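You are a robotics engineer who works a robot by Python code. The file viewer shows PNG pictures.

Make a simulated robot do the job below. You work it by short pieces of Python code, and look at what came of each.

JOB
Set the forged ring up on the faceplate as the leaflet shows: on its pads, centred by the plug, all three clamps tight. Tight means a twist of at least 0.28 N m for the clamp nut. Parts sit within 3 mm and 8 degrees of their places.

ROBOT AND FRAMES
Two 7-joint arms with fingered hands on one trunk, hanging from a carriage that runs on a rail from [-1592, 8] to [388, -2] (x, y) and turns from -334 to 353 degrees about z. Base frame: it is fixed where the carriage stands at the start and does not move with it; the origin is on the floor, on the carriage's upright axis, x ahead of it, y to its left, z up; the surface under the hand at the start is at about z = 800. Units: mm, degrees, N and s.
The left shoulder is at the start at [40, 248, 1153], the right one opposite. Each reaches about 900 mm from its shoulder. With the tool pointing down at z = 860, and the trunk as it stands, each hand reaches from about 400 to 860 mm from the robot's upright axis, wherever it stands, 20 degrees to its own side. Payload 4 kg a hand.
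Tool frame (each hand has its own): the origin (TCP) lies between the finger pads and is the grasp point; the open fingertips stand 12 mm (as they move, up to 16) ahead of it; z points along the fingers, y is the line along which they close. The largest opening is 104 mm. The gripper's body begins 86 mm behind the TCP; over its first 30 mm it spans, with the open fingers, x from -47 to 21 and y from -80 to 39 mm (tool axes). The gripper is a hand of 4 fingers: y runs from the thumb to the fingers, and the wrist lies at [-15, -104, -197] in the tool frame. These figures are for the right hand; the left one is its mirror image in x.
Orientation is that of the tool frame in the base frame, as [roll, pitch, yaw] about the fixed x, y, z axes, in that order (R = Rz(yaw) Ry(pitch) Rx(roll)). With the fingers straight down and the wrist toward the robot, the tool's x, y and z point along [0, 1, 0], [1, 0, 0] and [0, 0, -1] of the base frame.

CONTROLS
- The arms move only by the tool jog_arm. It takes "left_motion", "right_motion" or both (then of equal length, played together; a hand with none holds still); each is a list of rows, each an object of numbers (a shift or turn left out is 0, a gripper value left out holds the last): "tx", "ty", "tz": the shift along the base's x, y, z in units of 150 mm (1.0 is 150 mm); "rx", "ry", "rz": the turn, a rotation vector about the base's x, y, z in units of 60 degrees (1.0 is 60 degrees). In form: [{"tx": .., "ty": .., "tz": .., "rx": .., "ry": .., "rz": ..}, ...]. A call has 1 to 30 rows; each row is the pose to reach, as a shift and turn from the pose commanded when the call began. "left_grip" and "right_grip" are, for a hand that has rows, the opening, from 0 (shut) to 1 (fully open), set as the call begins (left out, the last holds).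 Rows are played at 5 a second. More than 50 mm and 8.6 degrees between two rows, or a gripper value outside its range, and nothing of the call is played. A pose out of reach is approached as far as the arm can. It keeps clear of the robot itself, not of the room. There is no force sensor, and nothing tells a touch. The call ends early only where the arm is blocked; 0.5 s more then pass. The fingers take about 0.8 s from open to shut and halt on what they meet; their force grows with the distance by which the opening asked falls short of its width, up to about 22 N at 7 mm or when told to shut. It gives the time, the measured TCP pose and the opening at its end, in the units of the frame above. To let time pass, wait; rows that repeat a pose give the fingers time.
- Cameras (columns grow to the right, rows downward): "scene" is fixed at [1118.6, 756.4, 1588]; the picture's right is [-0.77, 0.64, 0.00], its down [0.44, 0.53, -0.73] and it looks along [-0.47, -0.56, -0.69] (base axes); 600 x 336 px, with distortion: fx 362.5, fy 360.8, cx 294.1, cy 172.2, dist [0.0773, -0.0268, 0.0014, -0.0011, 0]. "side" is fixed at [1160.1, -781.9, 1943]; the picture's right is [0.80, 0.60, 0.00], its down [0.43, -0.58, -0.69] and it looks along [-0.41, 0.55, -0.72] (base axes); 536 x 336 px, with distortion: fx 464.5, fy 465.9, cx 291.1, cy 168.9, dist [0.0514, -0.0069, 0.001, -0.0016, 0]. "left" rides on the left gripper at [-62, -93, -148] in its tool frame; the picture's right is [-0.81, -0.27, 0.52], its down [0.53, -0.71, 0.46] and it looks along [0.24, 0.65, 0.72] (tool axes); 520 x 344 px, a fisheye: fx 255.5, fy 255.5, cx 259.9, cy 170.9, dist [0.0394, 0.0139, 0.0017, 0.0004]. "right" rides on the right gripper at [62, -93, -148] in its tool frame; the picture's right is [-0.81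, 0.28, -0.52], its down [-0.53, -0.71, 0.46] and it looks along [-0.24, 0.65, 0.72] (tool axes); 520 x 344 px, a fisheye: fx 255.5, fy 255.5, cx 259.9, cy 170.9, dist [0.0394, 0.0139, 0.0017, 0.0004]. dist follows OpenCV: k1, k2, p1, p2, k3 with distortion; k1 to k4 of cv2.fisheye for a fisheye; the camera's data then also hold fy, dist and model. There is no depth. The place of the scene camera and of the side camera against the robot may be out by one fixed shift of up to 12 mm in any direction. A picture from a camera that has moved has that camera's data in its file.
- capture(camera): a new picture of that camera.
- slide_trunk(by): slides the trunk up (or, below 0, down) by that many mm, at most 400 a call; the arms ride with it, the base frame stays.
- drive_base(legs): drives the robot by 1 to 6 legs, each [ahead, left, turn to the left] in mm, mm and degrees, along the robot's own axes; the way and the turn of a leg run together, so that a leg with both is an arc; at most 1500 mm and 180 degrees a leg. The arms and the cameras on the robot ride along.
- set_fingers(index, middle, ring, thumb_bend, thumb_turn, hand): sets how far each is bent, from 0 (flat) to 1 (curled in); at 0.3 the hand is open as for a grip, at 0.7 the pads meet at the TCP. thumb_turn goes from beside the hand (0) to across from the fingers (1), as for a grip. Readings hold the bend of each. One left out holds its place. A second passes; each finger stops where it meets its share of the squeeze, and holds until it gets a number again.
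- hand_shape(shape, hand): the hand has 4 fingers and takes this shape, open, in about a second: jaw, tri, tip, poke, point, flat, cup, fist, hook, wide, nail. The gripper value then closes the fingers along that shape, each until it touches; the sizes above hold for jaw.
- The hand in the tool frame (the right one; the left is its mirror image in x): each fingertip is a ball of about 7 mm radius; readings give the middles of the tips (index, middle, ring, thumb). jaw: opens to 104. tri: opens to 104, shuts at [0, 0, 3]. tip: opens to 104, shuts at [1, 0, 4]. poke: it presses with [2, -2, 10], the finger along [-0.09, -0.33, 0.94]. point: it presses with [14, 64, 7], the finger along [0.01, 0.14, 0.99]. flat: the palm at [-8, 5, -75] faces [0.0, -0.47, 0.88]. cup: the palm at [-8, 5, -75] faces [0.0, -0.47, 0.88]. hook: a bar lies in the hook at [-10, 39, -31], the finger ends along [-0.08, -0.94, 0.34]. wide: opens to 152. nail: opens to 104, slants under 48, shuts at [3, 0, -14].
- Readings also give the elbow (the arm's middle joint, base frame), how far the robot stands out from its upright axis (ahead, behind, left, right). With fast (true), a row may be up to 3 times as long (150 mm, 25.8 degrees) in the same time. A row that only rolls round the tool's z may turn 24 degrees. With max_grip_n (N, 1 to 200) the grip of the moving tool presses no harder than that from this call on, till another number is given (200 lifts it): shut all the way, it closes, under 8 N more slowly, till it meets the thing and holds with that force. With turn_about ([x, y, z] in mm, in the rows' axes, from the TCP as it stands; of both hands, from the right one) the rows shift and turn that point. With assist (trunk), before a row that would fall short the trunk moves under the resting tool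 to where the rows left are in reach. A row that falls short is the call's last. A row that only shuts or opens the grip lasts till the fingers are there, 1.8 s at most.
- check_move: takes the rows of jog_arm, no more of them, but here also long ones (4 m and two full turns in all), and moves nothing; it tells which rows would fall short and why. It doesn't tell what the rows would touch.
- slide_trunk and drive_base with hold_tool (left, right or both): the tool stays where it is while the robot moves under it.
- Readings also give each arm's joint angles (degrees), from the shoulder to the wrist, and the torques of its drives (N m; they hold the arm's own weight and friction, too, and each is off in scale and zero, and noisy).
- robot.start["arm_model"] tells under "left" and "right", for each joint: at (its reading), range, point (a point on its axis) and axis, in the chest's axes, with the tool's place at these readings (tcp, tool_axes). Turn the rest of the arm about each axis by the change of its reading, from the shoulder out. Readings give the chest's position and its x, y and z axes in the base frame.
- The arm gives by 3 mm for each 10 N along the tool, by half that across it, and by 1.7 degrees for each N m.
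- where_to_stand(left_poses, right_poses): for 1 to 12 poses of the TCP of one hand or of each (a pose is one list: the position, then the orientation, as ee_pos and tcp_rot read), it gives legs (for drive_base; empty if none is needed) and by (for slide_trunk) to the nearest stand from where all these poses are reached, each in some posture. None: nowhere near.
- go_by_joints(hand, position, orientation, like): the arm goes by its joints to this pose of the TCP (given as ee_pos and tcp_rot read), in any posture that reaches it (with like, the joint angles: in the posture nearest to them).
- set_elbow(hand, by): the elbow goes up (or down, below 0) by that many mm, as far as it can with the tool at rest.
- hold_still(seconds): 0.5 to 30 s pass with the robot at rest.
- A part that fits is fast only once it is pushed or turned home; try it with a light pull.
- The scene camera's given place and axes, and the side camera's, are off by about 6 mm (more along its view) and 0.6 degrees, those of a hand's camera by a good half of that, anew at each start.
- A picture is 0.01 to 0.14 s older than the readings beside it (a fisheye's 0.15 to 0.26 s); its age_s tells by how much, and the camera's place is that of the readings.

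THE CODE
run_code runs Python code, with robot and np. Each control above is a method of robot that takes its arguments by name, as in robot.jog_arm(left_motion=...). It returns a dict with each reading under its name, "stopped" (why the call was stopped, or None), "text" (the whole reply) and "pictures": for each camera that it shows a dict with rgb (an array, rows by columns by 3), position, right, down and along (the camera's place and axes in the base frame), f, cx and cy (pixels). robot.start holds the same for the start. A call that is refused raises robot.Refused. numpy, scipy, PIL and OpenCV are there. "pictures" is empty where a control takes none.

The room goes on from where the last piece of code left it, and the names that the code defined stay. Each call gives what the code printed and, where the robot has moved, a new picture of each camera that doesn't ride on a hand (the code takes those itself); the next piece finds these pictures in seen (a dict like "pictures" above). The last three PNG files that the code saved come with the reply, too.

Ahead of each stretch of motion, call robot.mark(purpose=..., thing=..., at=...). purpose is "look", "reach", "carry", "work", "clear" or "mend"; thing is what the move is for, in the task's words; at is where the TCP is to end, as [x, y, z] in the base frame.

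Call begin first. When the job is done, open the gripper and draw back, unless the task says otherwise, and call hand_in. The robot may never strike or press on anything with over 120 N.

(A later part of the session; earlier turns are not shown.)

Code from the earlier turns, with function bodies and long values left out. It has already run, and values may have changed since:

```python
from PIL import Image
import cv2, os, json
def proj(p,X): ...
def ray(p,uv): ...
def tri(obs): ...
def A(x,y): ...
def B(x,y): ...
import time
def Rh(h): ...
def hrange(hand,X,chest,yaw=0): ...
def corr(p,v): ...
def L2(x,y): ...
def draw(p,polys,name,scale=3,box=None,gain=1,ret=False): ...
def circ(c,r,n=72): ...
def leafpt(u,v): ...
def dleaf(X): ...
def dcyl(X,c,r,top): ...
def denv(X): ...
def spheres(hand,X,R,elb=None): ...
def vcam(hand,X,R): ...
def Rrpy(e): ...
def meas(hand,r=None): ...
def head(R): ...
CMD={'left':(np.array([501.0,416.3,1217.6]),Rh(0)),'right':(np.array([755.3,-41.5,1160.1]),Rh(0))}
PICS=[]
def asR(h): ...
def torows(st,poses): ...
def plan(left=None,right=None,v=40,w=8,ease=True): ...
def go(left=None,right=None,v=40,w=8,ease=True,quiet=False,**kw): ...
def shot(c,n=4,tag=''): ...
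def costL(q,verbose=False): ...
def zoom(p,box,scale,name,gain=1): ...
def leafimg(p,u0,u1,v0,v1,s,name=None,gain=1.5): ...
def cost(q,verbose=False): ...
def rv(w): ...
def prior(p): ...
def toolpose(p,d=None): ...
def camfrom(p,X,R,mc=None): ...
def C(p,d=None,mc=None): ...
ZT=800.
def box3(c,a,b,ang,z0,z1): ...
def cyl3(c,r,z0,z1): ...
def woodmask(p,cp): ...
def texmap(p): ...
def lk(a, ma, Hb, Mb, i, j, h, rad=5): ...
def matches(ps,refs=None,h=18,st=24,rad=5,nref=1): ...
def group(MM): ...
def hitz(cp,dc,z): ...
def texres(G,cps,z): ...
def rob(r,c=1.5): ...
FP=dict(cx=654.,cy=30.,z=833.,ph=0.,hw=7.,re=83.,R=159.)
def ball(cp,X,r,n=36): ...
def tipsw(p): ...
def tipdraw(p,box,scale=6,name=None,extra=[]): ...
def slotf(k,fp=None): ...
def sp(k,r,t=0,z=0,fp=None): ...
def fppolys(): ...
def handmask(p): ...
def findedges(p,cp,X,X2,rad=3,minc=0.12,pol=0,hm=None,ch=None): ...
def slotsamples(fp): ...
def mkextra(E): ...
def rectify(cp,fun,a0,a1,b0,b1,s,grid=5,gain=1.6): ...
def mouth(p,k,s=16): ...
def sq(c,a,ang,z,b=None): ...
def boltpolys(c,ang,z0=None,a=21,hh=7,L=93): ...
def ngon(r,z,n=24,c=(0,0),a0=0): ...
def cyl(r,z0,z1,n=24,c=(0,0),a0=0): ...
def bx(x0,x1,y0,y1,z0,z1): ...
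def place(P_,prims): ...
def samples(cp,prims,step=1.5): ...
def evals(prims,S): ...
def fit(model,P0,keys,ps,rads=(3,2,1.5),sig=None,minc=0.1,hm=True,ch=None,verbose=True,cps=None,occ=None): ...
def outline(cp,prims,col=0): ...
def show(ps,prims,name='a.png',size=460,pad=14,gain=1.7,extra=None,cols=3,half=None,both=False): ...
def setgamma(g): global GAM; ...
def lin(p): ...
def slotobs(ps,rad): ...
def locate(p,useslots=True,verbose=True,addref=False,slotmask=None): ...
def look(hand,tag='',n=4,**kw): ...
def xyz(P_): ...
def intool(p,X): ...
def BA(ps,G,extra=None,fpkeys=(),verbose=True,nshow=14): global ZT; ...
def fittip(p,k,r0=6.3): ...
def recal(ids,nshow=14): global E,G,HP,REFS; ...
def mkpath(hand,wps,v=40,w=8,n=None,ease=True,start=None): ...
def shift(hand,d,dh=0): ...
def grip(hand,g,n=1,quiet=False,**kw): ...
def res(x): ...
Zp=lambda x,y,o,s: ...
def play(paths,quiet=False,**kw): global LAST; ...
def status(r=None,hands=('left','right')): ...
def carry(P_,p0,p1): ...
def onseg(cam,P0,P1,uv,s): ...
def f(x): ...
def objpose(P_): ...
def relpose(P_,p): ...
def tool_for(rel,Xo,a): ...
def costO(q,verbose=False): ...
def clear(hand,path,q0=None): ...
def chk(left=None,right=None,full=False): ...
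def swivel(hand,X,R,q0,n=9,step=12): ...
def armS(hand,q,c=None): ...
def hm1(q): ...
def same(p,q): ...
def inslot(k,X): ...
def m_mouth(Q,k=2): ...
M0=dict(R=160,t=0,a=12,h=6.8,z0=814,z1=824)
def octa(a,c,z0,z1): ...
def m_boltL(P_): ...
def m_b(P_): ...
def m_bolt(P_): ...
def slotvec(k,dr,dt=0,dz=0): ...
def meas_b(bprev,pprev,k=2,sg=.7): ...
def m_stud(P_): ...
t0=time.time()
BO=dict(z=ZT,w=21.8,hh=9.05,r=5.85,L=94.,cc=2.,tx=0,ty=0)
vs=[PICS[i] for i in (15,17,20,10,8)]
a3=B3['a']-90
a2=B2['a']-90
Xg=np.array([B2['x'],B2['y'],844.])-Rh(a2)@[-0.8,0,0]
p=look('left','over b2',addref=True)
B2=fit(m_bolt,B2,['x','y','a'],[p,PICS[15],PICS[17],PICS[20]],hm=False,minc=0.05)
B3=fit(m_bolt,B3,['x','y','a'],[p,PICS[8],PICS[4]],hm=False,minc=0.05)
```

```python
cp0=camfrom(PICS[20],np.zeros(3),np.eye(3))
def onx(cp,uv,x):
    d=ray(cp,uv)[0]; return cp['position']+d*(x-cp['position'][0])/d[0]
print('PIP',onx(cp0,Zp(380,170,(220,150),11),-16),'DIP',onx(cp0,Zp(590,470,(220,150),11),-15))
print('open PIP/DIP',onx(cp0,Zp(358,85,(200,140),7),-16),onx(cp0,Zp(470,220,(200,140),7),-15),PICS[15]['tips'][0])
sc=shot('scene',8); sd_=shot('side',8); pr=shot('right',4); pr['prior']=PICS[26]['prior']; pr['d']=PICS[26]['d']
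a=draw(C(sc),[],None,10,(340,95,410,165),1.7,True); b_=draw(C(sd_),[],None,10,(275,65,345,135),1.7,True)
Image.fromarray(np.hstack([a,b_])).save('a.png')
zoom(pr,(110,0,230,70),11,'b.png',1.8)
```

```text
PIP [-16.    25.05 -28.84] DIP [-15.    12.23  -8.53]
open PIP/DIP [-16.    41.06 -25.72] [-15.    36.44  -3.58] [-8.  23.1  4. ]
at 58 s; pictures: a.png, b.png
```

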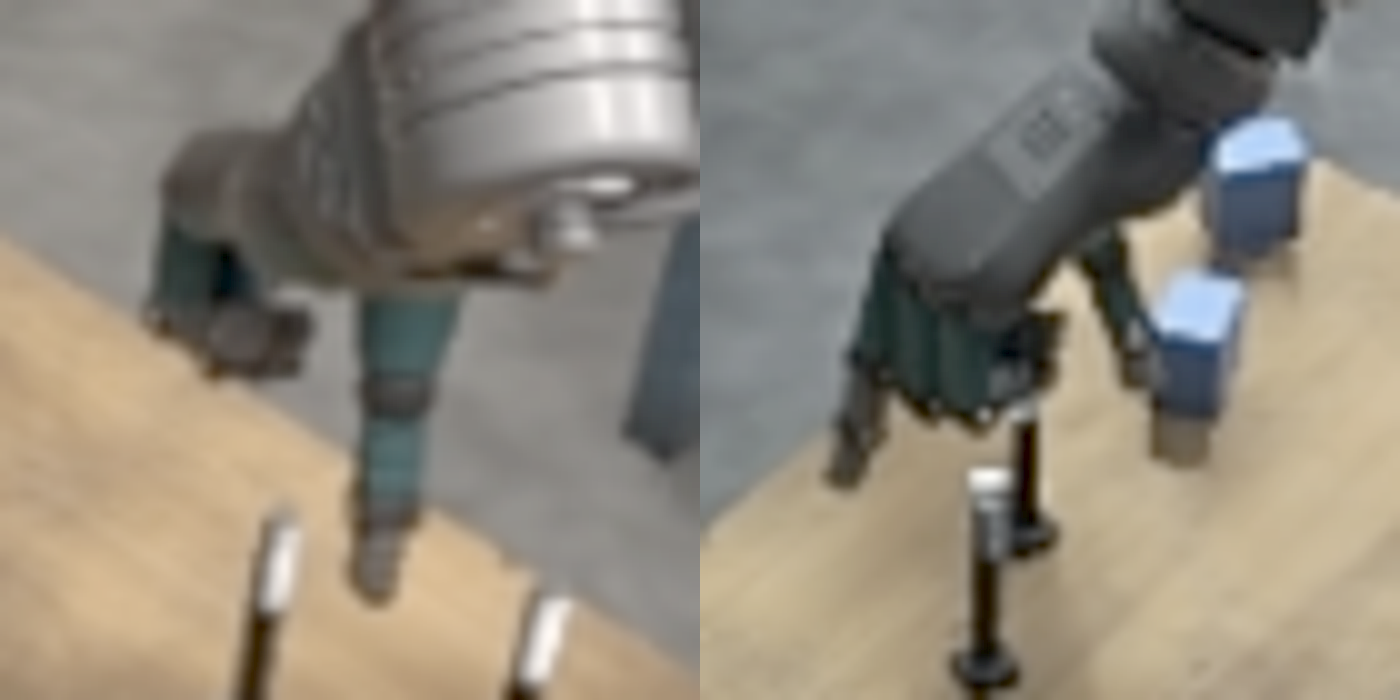

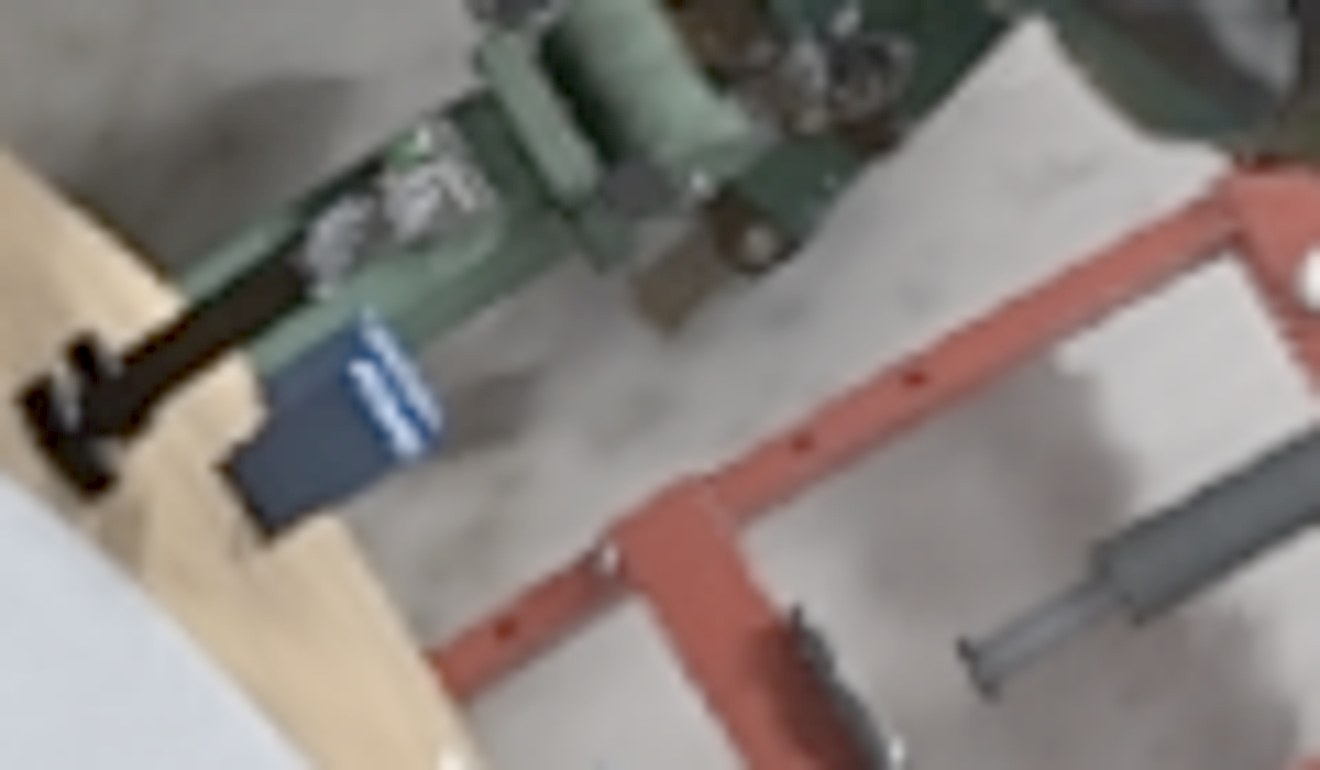

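```python
a2=B2['a']-90
Xg=np.array([B2['x'],B2['y'],879.])-Rh(a2)@[-0.5,-0.3,0]+[0.2,0.2,0.4]
robot.mark(purpose='reach',thing='second T-bolt',at=Xg.tolist())
go(left=[(Xg,a2)],v=12,left_grip=0.24)
p=look('left','at b2')
def hmt(q,wid=22):
    cp=C(q); m=np.zeros((344,520),np.uint8)
    poly=np.array([(310,125),(330,108),(360,108),(480,160),(520,150),(520,344),(415,344),(360,245),(300,275),(272,265),(268,235),(275,200),(295,170)])
    fl=(lambda u:(519-u[0],u[1])) if q['cam']=='left' else (lambda u:u)
    cv2.fillPoly(m,[np.int32([fl(u) for u in poly])],1); T=proj(cp,tipsw(q))
    for k,base in ((0,(280,160)),(3,(290,258))): cv2.line(m,tuple(np.int32(T[k]).tolist()),fl(base),1,wid)
    return m
b=fit(m_bolt,B2,['x','y','a'],[p],hm=hmt,minc=0.05); print(intool(p,xyz(b)),p['tips'])
def view(p,prims,name='a.png',box=(210,150,350,290),s=7,gain=1.9):
    cp=C(p); draw(cp,outline(cp,prims)+[(ball(cp,t,6.3),1) for t in tipsw(p)],name,s,box,gain)
view(p,m_bolt(b))
```

```text
t 60.1 left [415.  264.4 878.1] h -116.2 open 23.6 err [ 0.39 -0.59 -1.3 ] [-0.09  0.04 -0.18] 
     q [45.5, 80.6, -75.2, 122.7, 107.5, -62.5, -88.0] elb [225.7, 562.4, 1210.8] chest [120.4, -0.9, 1262.0] 
     tips [[0.1, 18.9, 3.8], [9.4, -3.9, -47.1], [25.4, -6.8, -56.4], [-0.8, -18.9, 2.6]] turn [140.0, -50.0]
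pic 47 tex 153 edges 9 rms 0.61 tool [414.47 264.88 879.67] -cmd [-0.14 -0.11  0.27] sd [0.06 0.05 0.07] rot [-0.16 -0.06 -0.19]
x=414.18(0.07) y=265.29(0.13) a=-25.95(1.36) n [74] rms 0.67
[-0.61 -0.41 79.7 ] [[  0.1  18.9   3.8]
 [  9.4  -3.9 -47.1]
 [ 25.4  -6.8 -56.4]
 [ -0.8 -18.9   2.6]]
at 60 s; pictures: scene, side, a.png
```

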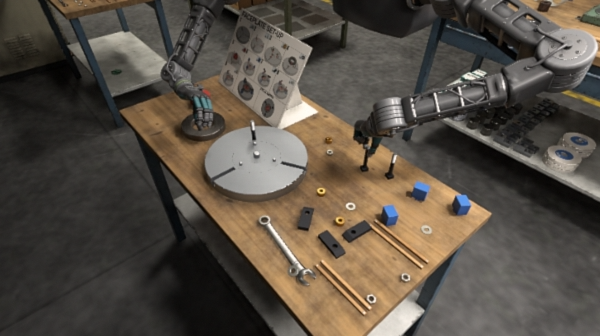

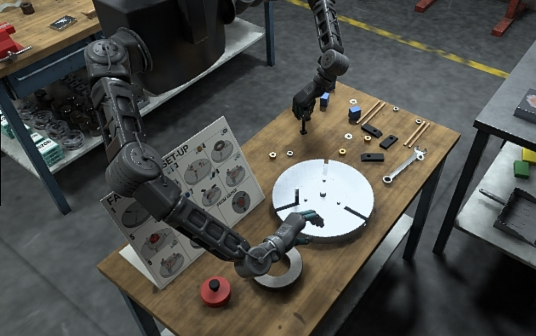

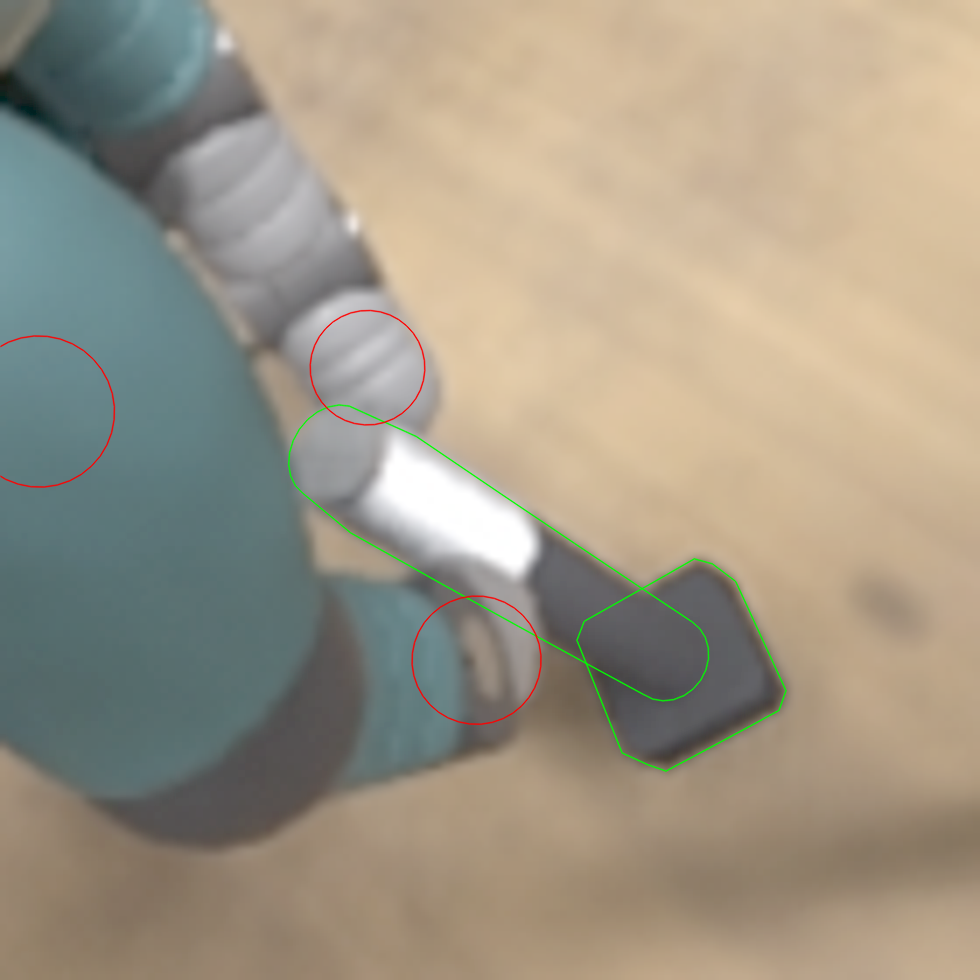

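```python
pg0=p; bg0=b
grip('left',0.0,3,max_grip_n=6)
p=look('left','b2 pinched')
b=fit(m_bolt,bg0,['x','y','a','tx','ty'],[p],hm=hmt,minc=0.05,sig=dict(tx=2,ty=2)); print(intool(p,xyz(b)))
view(p,m_bolt(b))
```

```text
t 62.0 left [414.9 264.5 878.1] h -116.2 open 6.3 err [ 0.29 -0.49 -1.3 ] [-0.09  0.04 -0.18] 
     q [45.5, 80.7, -75.2, 122.7, 107.5, -62.5, -88.0] elb [225.7, 562.4, 1210.8] chest [120.4, -0.8, 1262.0] 
     tips [[-1.9, 10.3, 3.6], [9.3, -3.2, -55.2], [24.7, -6.0, -63.3], [-0.6, -11.1, 2.7]] turn [140.0, -50.0]
pic 48 tex 149 edges 10 rms 0.61 tool [414.38 265.   879.74] -cmd [-0.23  0.01  0.34] sd [0.06 0.05 0.06] rot [-0.14 -0.06 -0.2 ]
x=414.28(0.11) y=265.55(0.15) a=-24.52(1.34) tx=-0.69(0.34) ty=-0.26(0.16) n [70] rms 0.67
[-0.49 -0.59 79.77]
at 62 s; pictures: scene, side, a.png
```

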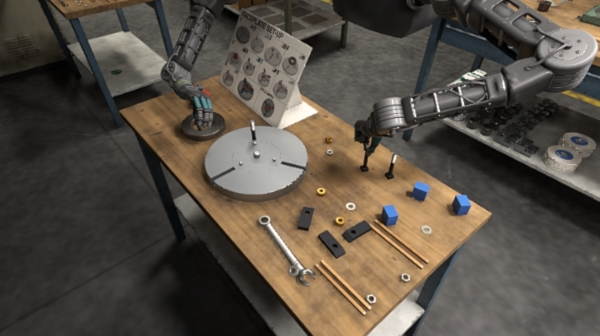

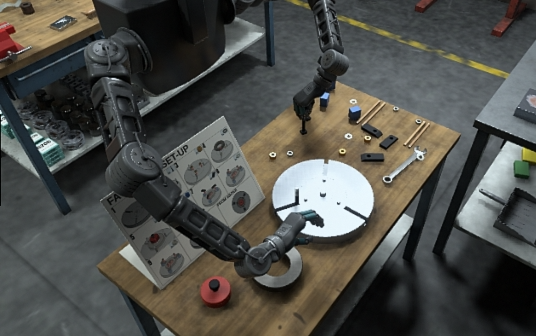

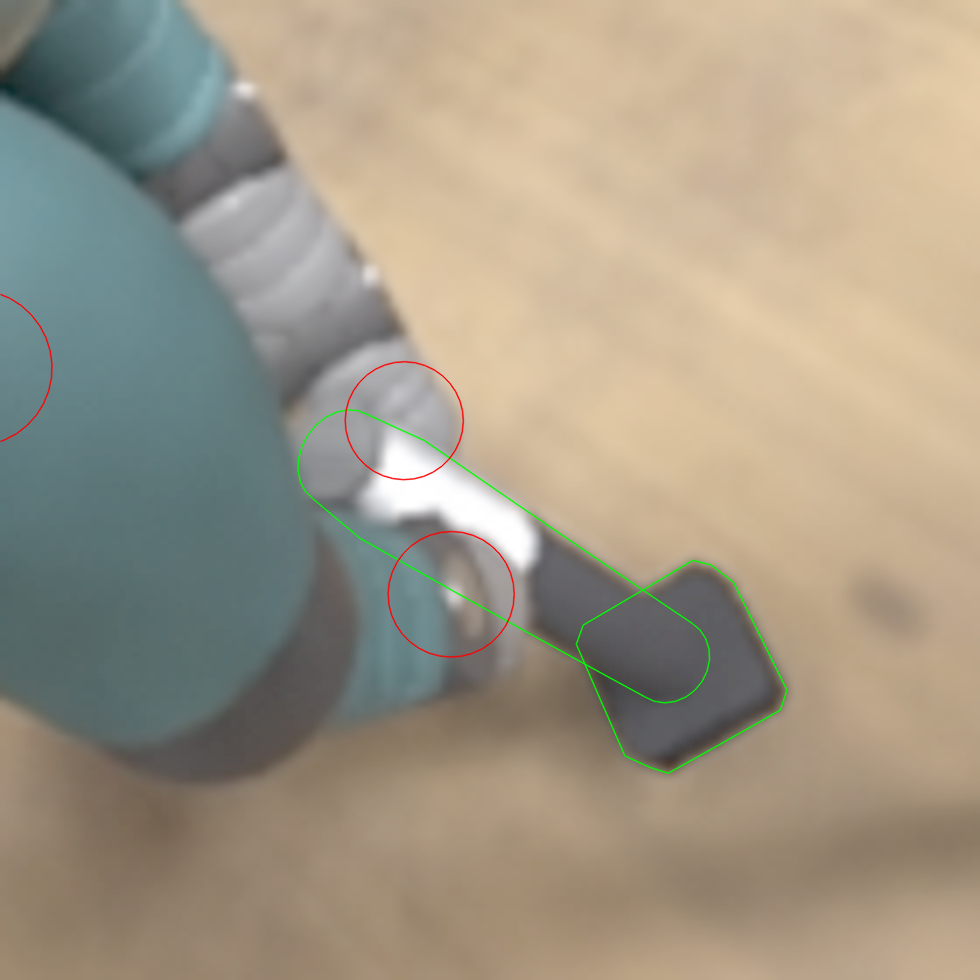

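```python
grip('left',0.0,1,max_grip_n=9)
pg1=look('left','b2 firm'); bg1=fit(m_bolt,b,['x','y','a','tx','ty'],[pg1],hm=hmt,minc=0.05,sig=dict(tx=2,ty=2))
X,R=CMD['left']; A1=FP['ph']+30
REL=relpose(bg1,CMD['left'])
lw=[(X+[0,0,12],R,6),tool_for(REL,(500,235,820),bg1['a']+30),tool_for(REL,sp(1,190,0,817),A1)]
print(head(lw[-1][1]))
robot.mark(purpose='carry',thing='second T-bolt',at=lw[-1][0].tolist())
go(left=lw,v=25,w=6)
p=look('left','b2 before mouth',6)
b=carry(bg1,pg1,p); print('rigid',inslot(1,xyz(b)),b['a'],b['tx'],b['ty'])
view(p,m_bolt(b)+m_mouth(dict(M0,a=11.75),1))
```

```text
t 62.5 left [414.9 264.5 878.1] h -116.2 open 6.0 err [ 0.29 -0.49 -1.3 ] [-0.09  0.04 -0.18] 
     q [45.5, 80.7, -75.2, 122.7, 107.5, -62.5, -88.0] elb [225.7, 562.4, 1210.8] chest [120.4, -0.9, 1262.0] 
     tips [[-1.9, 10.3, 3.6], [9.4, -2.2, -57.6], [24.5, -4.9, -64.8], [-0.6, -11.1, 2.7]] turn [140.0, -50.0]
pic 49 tex 151 edges 10 rms 0.61 tool [414.37 264.99 879.75] -cmd [-0.23  0.    0.35] sd [0.06 0.05 0.06] rot [-0.14 -0.06 -0.2 ]
x=414.30(0.11) y=265.55(0.15) a=-24.37(1.34) tx=-0.54(0.33) ty=-0.34(0.16) n [72] rms 0.69
-61.9357756306508
t 65.6 left [565.7 198.1 895.6] h -62.2 open 5.5 err [ 0.66  1.07 -0.82] [ 0.21 -0.04 -0.27] 
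     q [55.9, 67.8, -78.9, 116.3, 80.9, -42.1, -18.6] elb [289.9, 538.2, 1178.5] chest [120.2, -0.9, 1260.6] 
     tips [[-1.9, 10.3, 3.6], [9.2, -1.6, -59.3], [23.8, -3.5, -66.8], [-0.6, -11.1, 2.7]] turn [170.0, -160.0]
pic 50 tex 181 edges 51 rms 0.53 tool [564.69 197.47 895.76] -cmd [-0.35  0.44 -0.66] sd [0.06 0.05 0.04] rot [ 0.18 -0.05 -0.23]
rigid [190.98  -0.16 815.99] 29.684607942478504 0.21978006977004197 0.09182819284628699
at 66 s; pictures: scene, side, a.png
```

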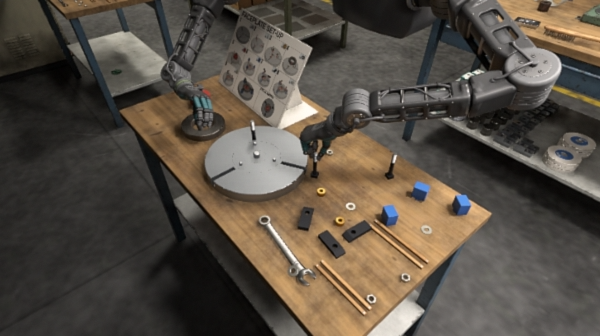

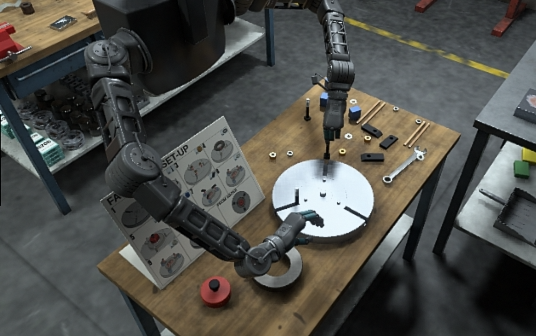

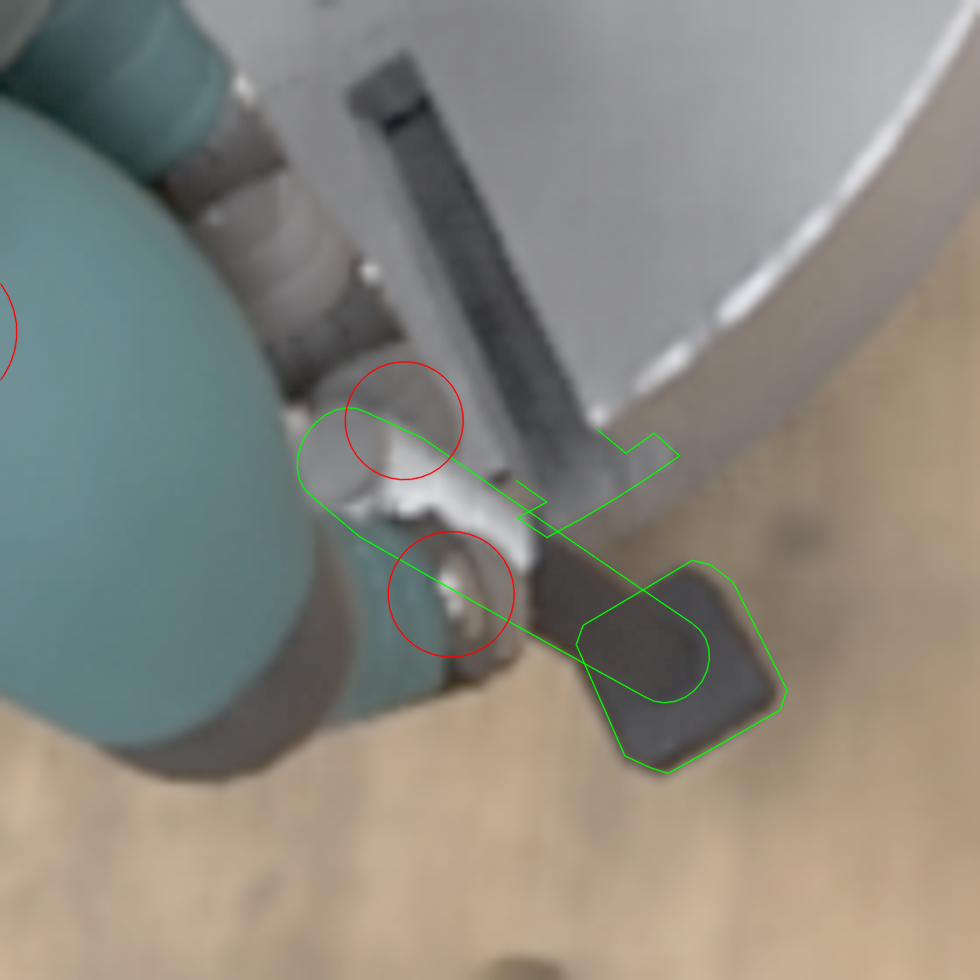

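```python
GH=76.
def toG(b): X,R=objpose(b); g=X+R[:,2]*GH; return dict(b,x=g[0],y=g[1],z=g[2])
def fromG(g): X,R=objpose(g); b=X-R[:,2]*GH; return dict(g,x=b[0],y=b[1],z=b[2])
def m_head(b): return place(b,[(octa(b['w']/2,b['cc'],0,b['hh']),'hull'),(cyl(b['r'],b['hh'],50),'hull'),(cyl(8,48,60),'occ')])
def m_G(g): return m_head(fromG(g))
def fitheld(bprev,pprev,p,k,sg=(0.15,0.15,0.15),others=[],occ=None):
    b=carry(bprev,pprev,p); r0=inslot(k,xyz(b))
    g=fit(m_G,toG(b),['x','y','z','a','tx','ty'],[p]+others,hm=lambda q:hmt(q,20) if q['cam']=='left' else None,minc=0.05,sig=dict(x=sg[0],y=sg[1],z=sg[2],a=8,tx=2,ty=2),occ=occ,rads=(2.5,1.5,1.2))
    b=fromG(g); print('rigid',r0,'fit',inslot(k,xyz(b)),'a',round(b['a'],1),'tilt',round(b['tx'],2),round(b['ty'],2)); return b
b=fitheld(bg1,pg1,p,1)
pr=look('right','observer',8)
def topzoom(q): return draw(C(q),[],None,16,(245,200,275,230),1.5,True)
Image.fromarray(np.hstack([topzoom(pg0),topzoom(pg1),topzoom(p)])).save('b.png')
show([p,pr],m_bolt(b)+m_mouth(dict(M0,a=11.75),1),'a.png',cols=2,size=600,gain=2.,pad=6,both=True)
```

```text
x=563.31(0.22) y=197.83(0.22) z=891.96(0.22) a=33.08(1.31) tx=0.65(0.21) ty=-0.83(0.22) n [39] rms 0.31
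rigid [190.98  -0.16 815.99] fit [190.89  -1.52 815.98] a 33.1 tilt 0.65 -0.83
pic 51 tex 30 edges 78 rms 0.59 tool [ 734.2  -137.91  895.96] -cmd [-0.8   0.09 -0.04] sd [0.14 0.14 0.07] rot [ 0.02 -0.15  0.22]
at 66 s; pictures: b.png, a.png
```

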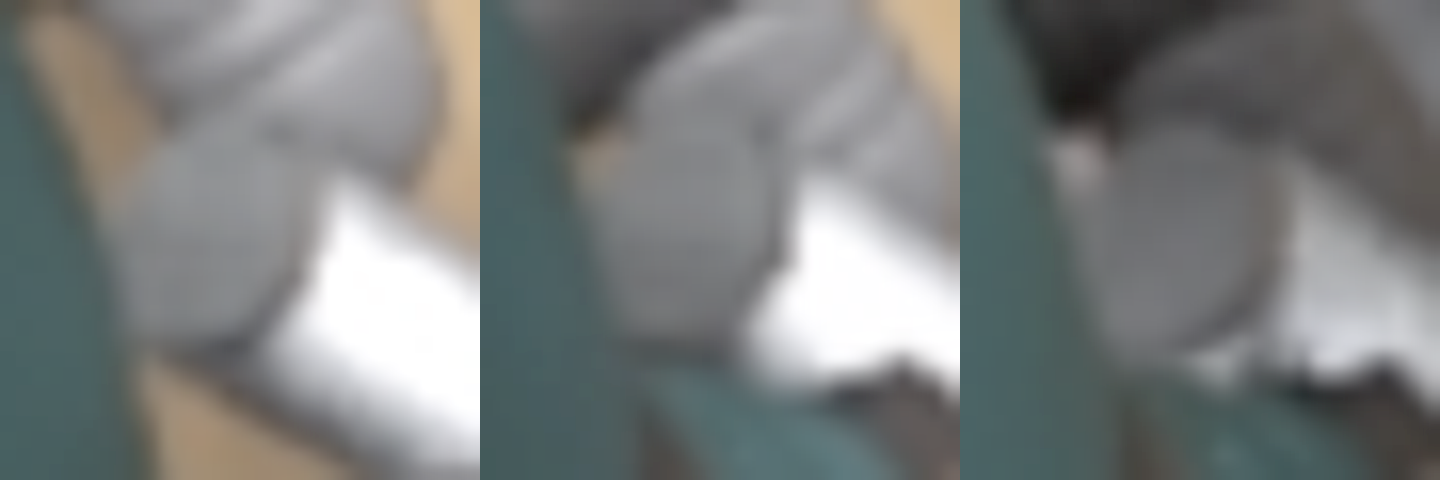

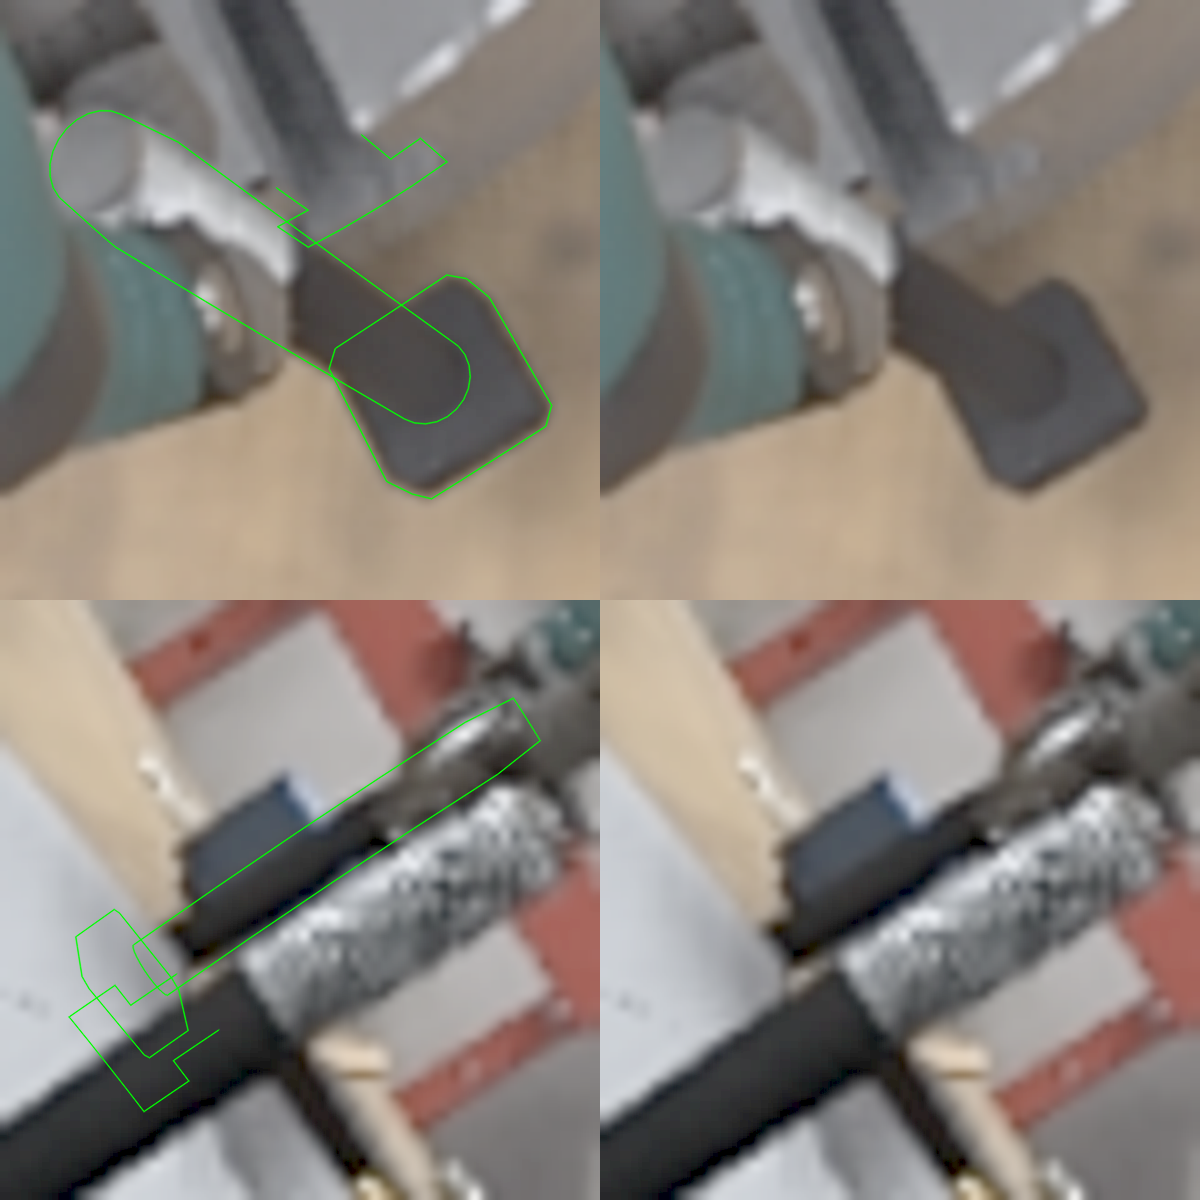

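```python
def aim(b,k,r,t,z,a): 
    return tool_for(relpose(b,CMD['left']),sp(k,r,t,z),a)
go(left=[aim(b,1,174,0.1,814.5,A1)],v=8,w=3)
pprev,bprev=p,b; p=look('left','b2 at mouth',6)
b=fitheld(bprev,pprev,p,1)
show([p],m_bolt(b)+m_mouth(dict(M0,a=11.75),1),'a.png',cols=2,size=700,gain=2.,pad=6,both=True)
```

```text
t 66.9 left [574.  182.4 895. ] h -65.3 open 5.5 err [0.88 0.02 0.06] [ 0.07 -0.27  0.  ] 
     q [56.4, 64.3, -78.5, 113.2, 84.3, -43.7, -22.9] elb [303.1, 527.4, 1174.7] chest [120.2, -0.8, 1260.6] 
     tips [[-1.9, 10.3, 3.6], [9.2, -1.6, -59.3], [23.8, -3.5, -66.8], [-0.6, -11.1, 2.7]] turn [170.0, -170.0]
pic 52 tex 184 edges 45 rms 0.54 tool [573.71 182.03 894.45] -cmd [ 0.59 -0.35 -0.49] sd [0.06 0.05 0.04] rot [ 0.08 -0.21  0.05]
x=572.32(0.22) y=182.43(0.22) z=890.64(0.22) a=30.47(1.31) tx=-0.14(0.21) ty=0.15(0.22) n [39] rms 0.37
rigid [172.63  -0.42 814.67] fit [172.78  -0.06 814.64] a 30.5 tilt -0.14 0.15
at 67 s; pictures: scene, side, a.png
```

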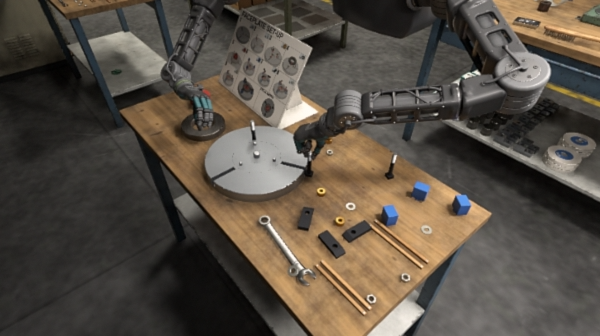

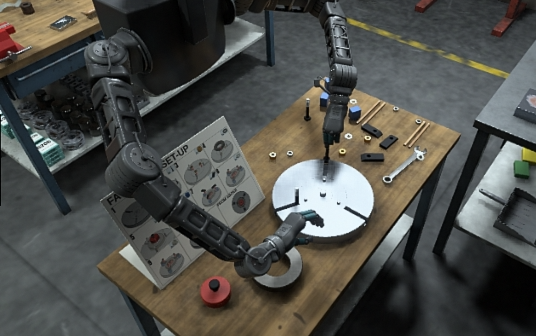

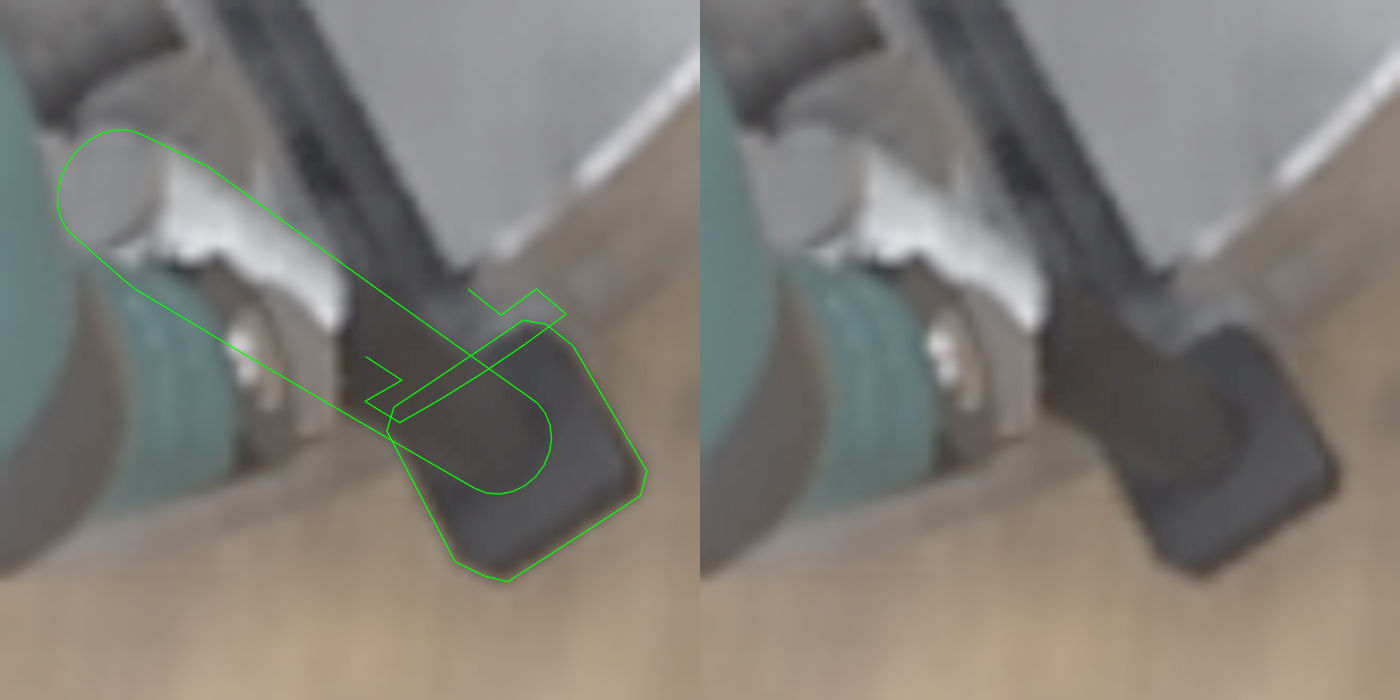

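```python
robot.mark(purpose='work',thing='second T-bolt into its slot',at=(CMD['left'][0]+slotvec(1,-85)).tolist())
go(left=[shift('left',slotvec(1,-5,0.1,-0.1))],v=2.5,quiet=True)
pprev,bprev=p,b; p=look('left','b2 entering',6)
b=fitheld(bprev,pprev,p,1)
show([p],m_bolt(b)+m_mouth(dict(M0,a=11.75),1),'a.png',cols=2,size=700,gain=2.,pad=6,both=True)
```

```text
pic 53 tex 181 edges 45 rms 0.54 tool [575.35 178.14 894.12] -cmd [-0.16  0.15 -0.72] sd [0.06 0.05 0.04] rot [ 0.09 -0.23  0.06]
x=573.95(0.22) y=178.52(0.22) z=890.30(0.22) a=31.13(1.33) tx=-0.17(0.21) ty=0.52(0.22) n [38] rms 0.34
rigid [168.58   0.41 814.31] fit [168.79   0.91 814.31] a 31.1 tilt -0.17 0.52
at 68 s; pictures: scene, side, a.png
```

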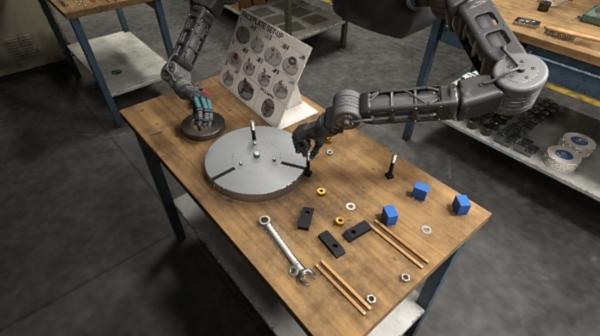

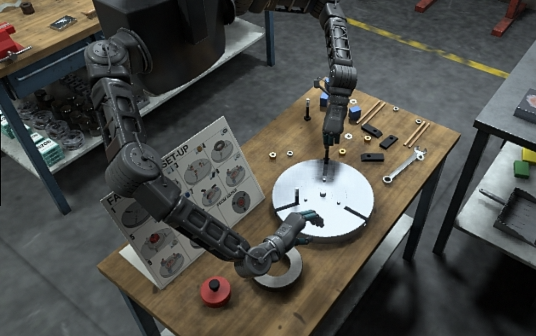

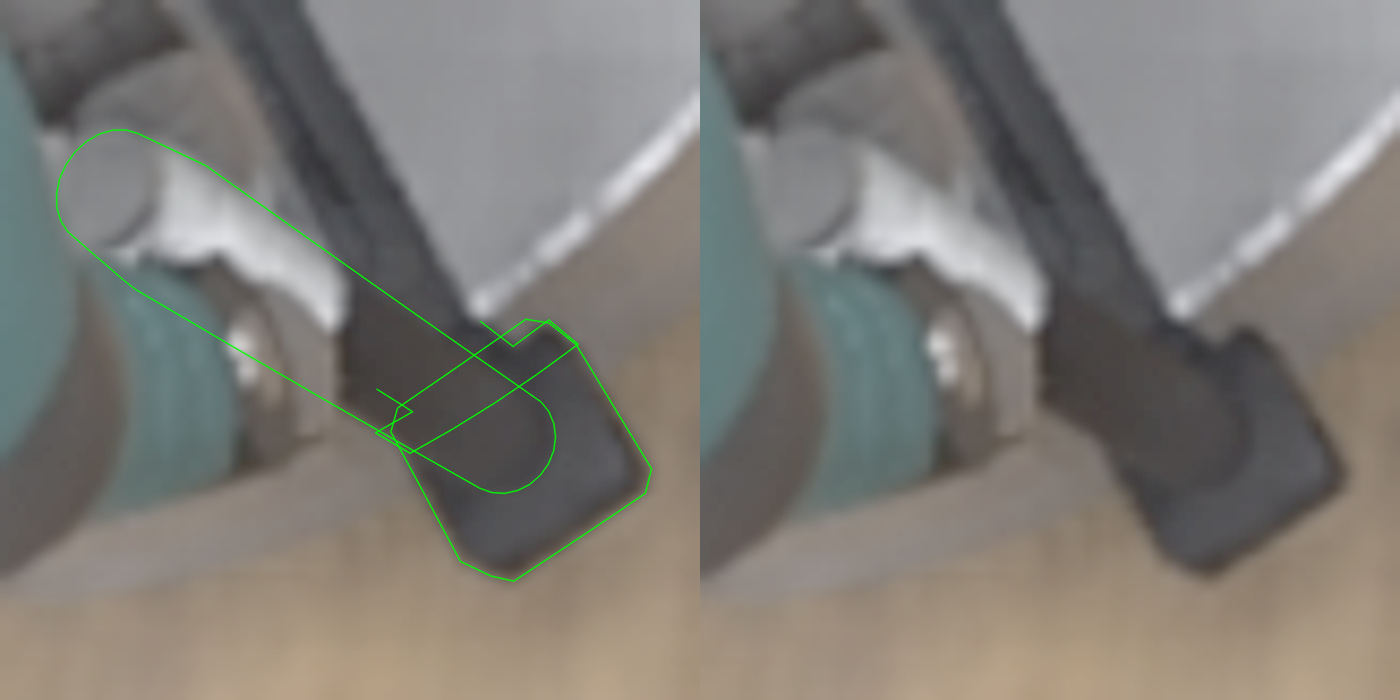

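```python
go(left=[shift('left',slotvec(1,-2,-0.6,0.1))+(2.5,),shift('left',slotvec(1,-14,-0.6,0.1))],v=4,quiet=True)
pprev,bprev=p,b; p=look('left','b2 in',6)
b=carry(bprev,pprev,p); print(inslot(1,xyz(b)),p['tips'])
show([p],m_bolt(b)+m_mouth(dict(M0,a=11.75),1),'a.png',cols=2,size=700,gain=2.,pad=6,both=True)
```

```text
pic 54 tex 170 edges 45 rms 0.59 tool [582.26 166.53 894.29] -cmd [-0.72  0.41 -0.64] sd [0.06 0.05 0.05] rot [ 0.14 -0.18  0.06]
[155.38   0.7  814.48] [[ -1.9  10.3   3.6]
 [  9.2  -1.6 -59.3]
 [ 23.8  -3.5 -66.8]
 [ -0.6 -11.1   2.7]]
at 70 s; pictures: scene, side, a.png
```

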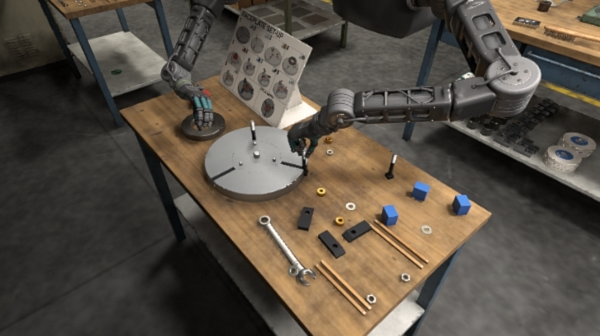

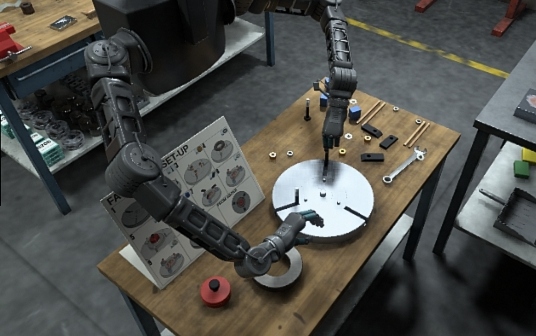

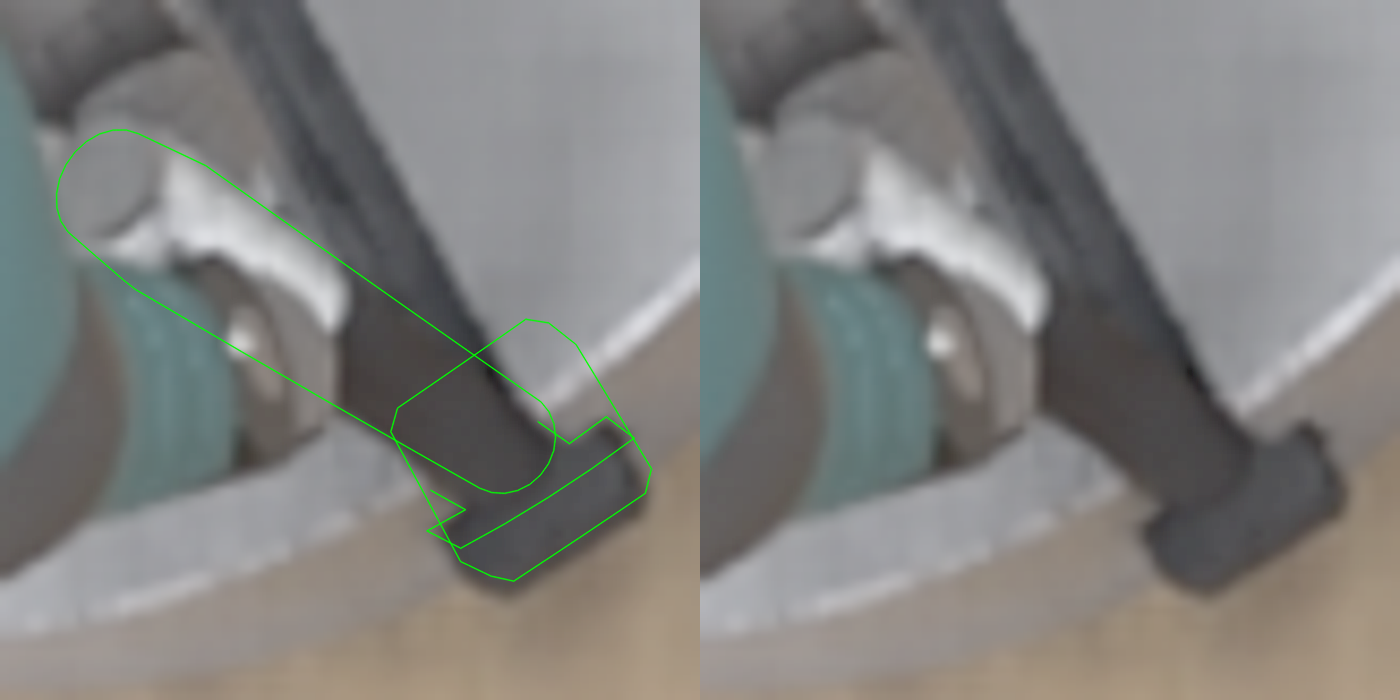

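```python
go(left=[shift('left',slotvec(1,-20,-0.2,0.0))],v=6)
pprev,bprev=p,b; p=look('left','b2 in',6)
b=carry(bprev,pprev,p); print(inslot(1,xyz(b)))
show([p],m_bolt(b),'a.png',cols=2,size=700,gain=2.4,pad=12,both=True)
```

```text
t 71.9 left [589.9 156.4 894.7] h -65.1 open 6.1 err [-3.16  7.54 -0.24] [0.76 0.16 0.18] 
     q [57.7, 58.2, -78.3, 109.9, 81.2, -46.1, -18.8] elb [326.8, 507.3, 1161.2] chest [118.7, 1.8, 1259.7] 
     tips [[-3.4, 0.7, 0.4], [9.2, -1.6, -59.3], [23.8, -3.5, -66.8], [-1.0, -22.1, 5.1]] turn [170.0, -170.0]
pic 55 tex 150 edges 44 rms 0.62 tool [590.16 156.58 894.88] -cmd [-2.9   7.72 -0.05] sd [0.06 0.06 0.04] rot [0.78 0.16 0.2 ]
[143.83  -1.26 815.09]
at 72 s; pictures: scene, side, a.png
```

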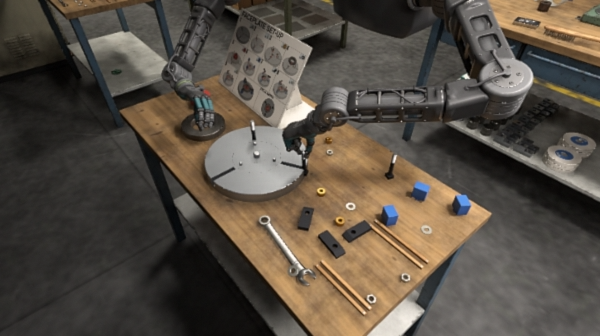

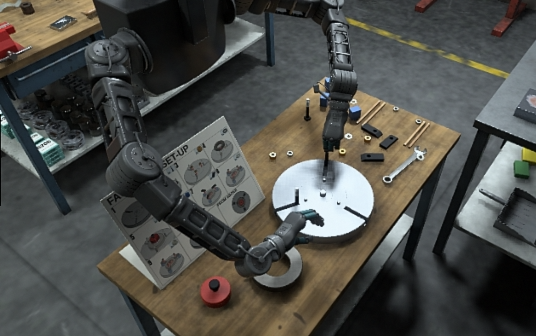

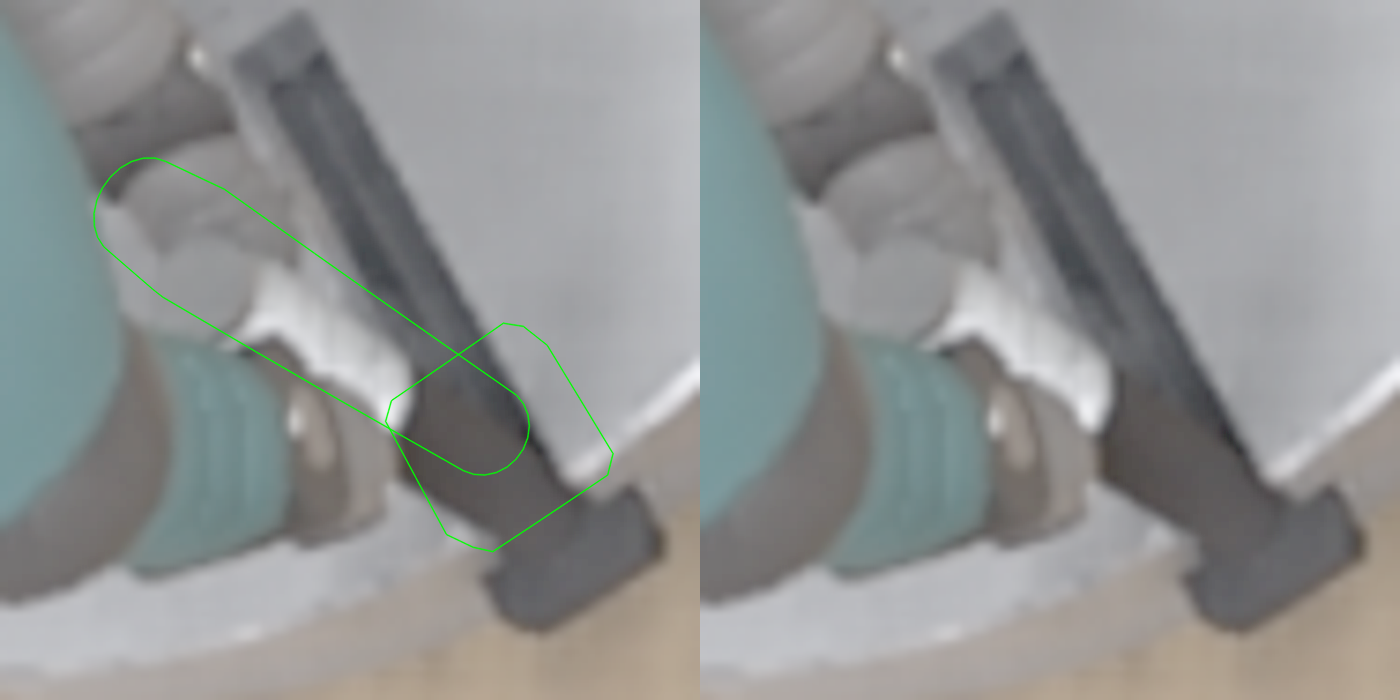

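```python
robot.mark(purpose='mend',thing='second T-bolt, bound in its slot',at=(CMD['left'][0]+slotvec(1,21)).tolist())
go(left=[shift('left',slotvec(1,21,0,0))],v=8)
p=look('left','b2 unbound',6)
b=carry(bprev,pprev,p); print(inslot(1,xyz(b)))
show([p],m_bolt(b),'a.png',cols=2,size=700,gain=2.4,pad=12,both=True)
```

```text
t 73.7 left [584.4 166.8 895.3] h -65.2 open 5.8 err [ 1.75 -0.29  0.36] [ 0.02 -0.4   0.1 ] 
     q [56.6, 61.2, -77.8, 111.6, 82.7, -44.8, -21.0] elb [317.2, 517.0, 1165.5] chest [121.0, -0.3, 1261.2] 
     tips [[-1.2, 6.3, 2.6], [9.2, -1.6, -59.3], [23.8, -3.5, -66.8], [0.2, -15.0, 4.0]] turn [170.0, -170.0]
pic 56 tex 170 edges 46 rms 0.53 tool [583.65 166.11 895.55] -cmd [ 1.   -0.99  0.62] sd [0.06 0.05 0.04] rot [ 0.02 -0.31  0.1 ]
[154.09  -0.39 815.74]
at 74 s; pictures: scene, side, a.png
```

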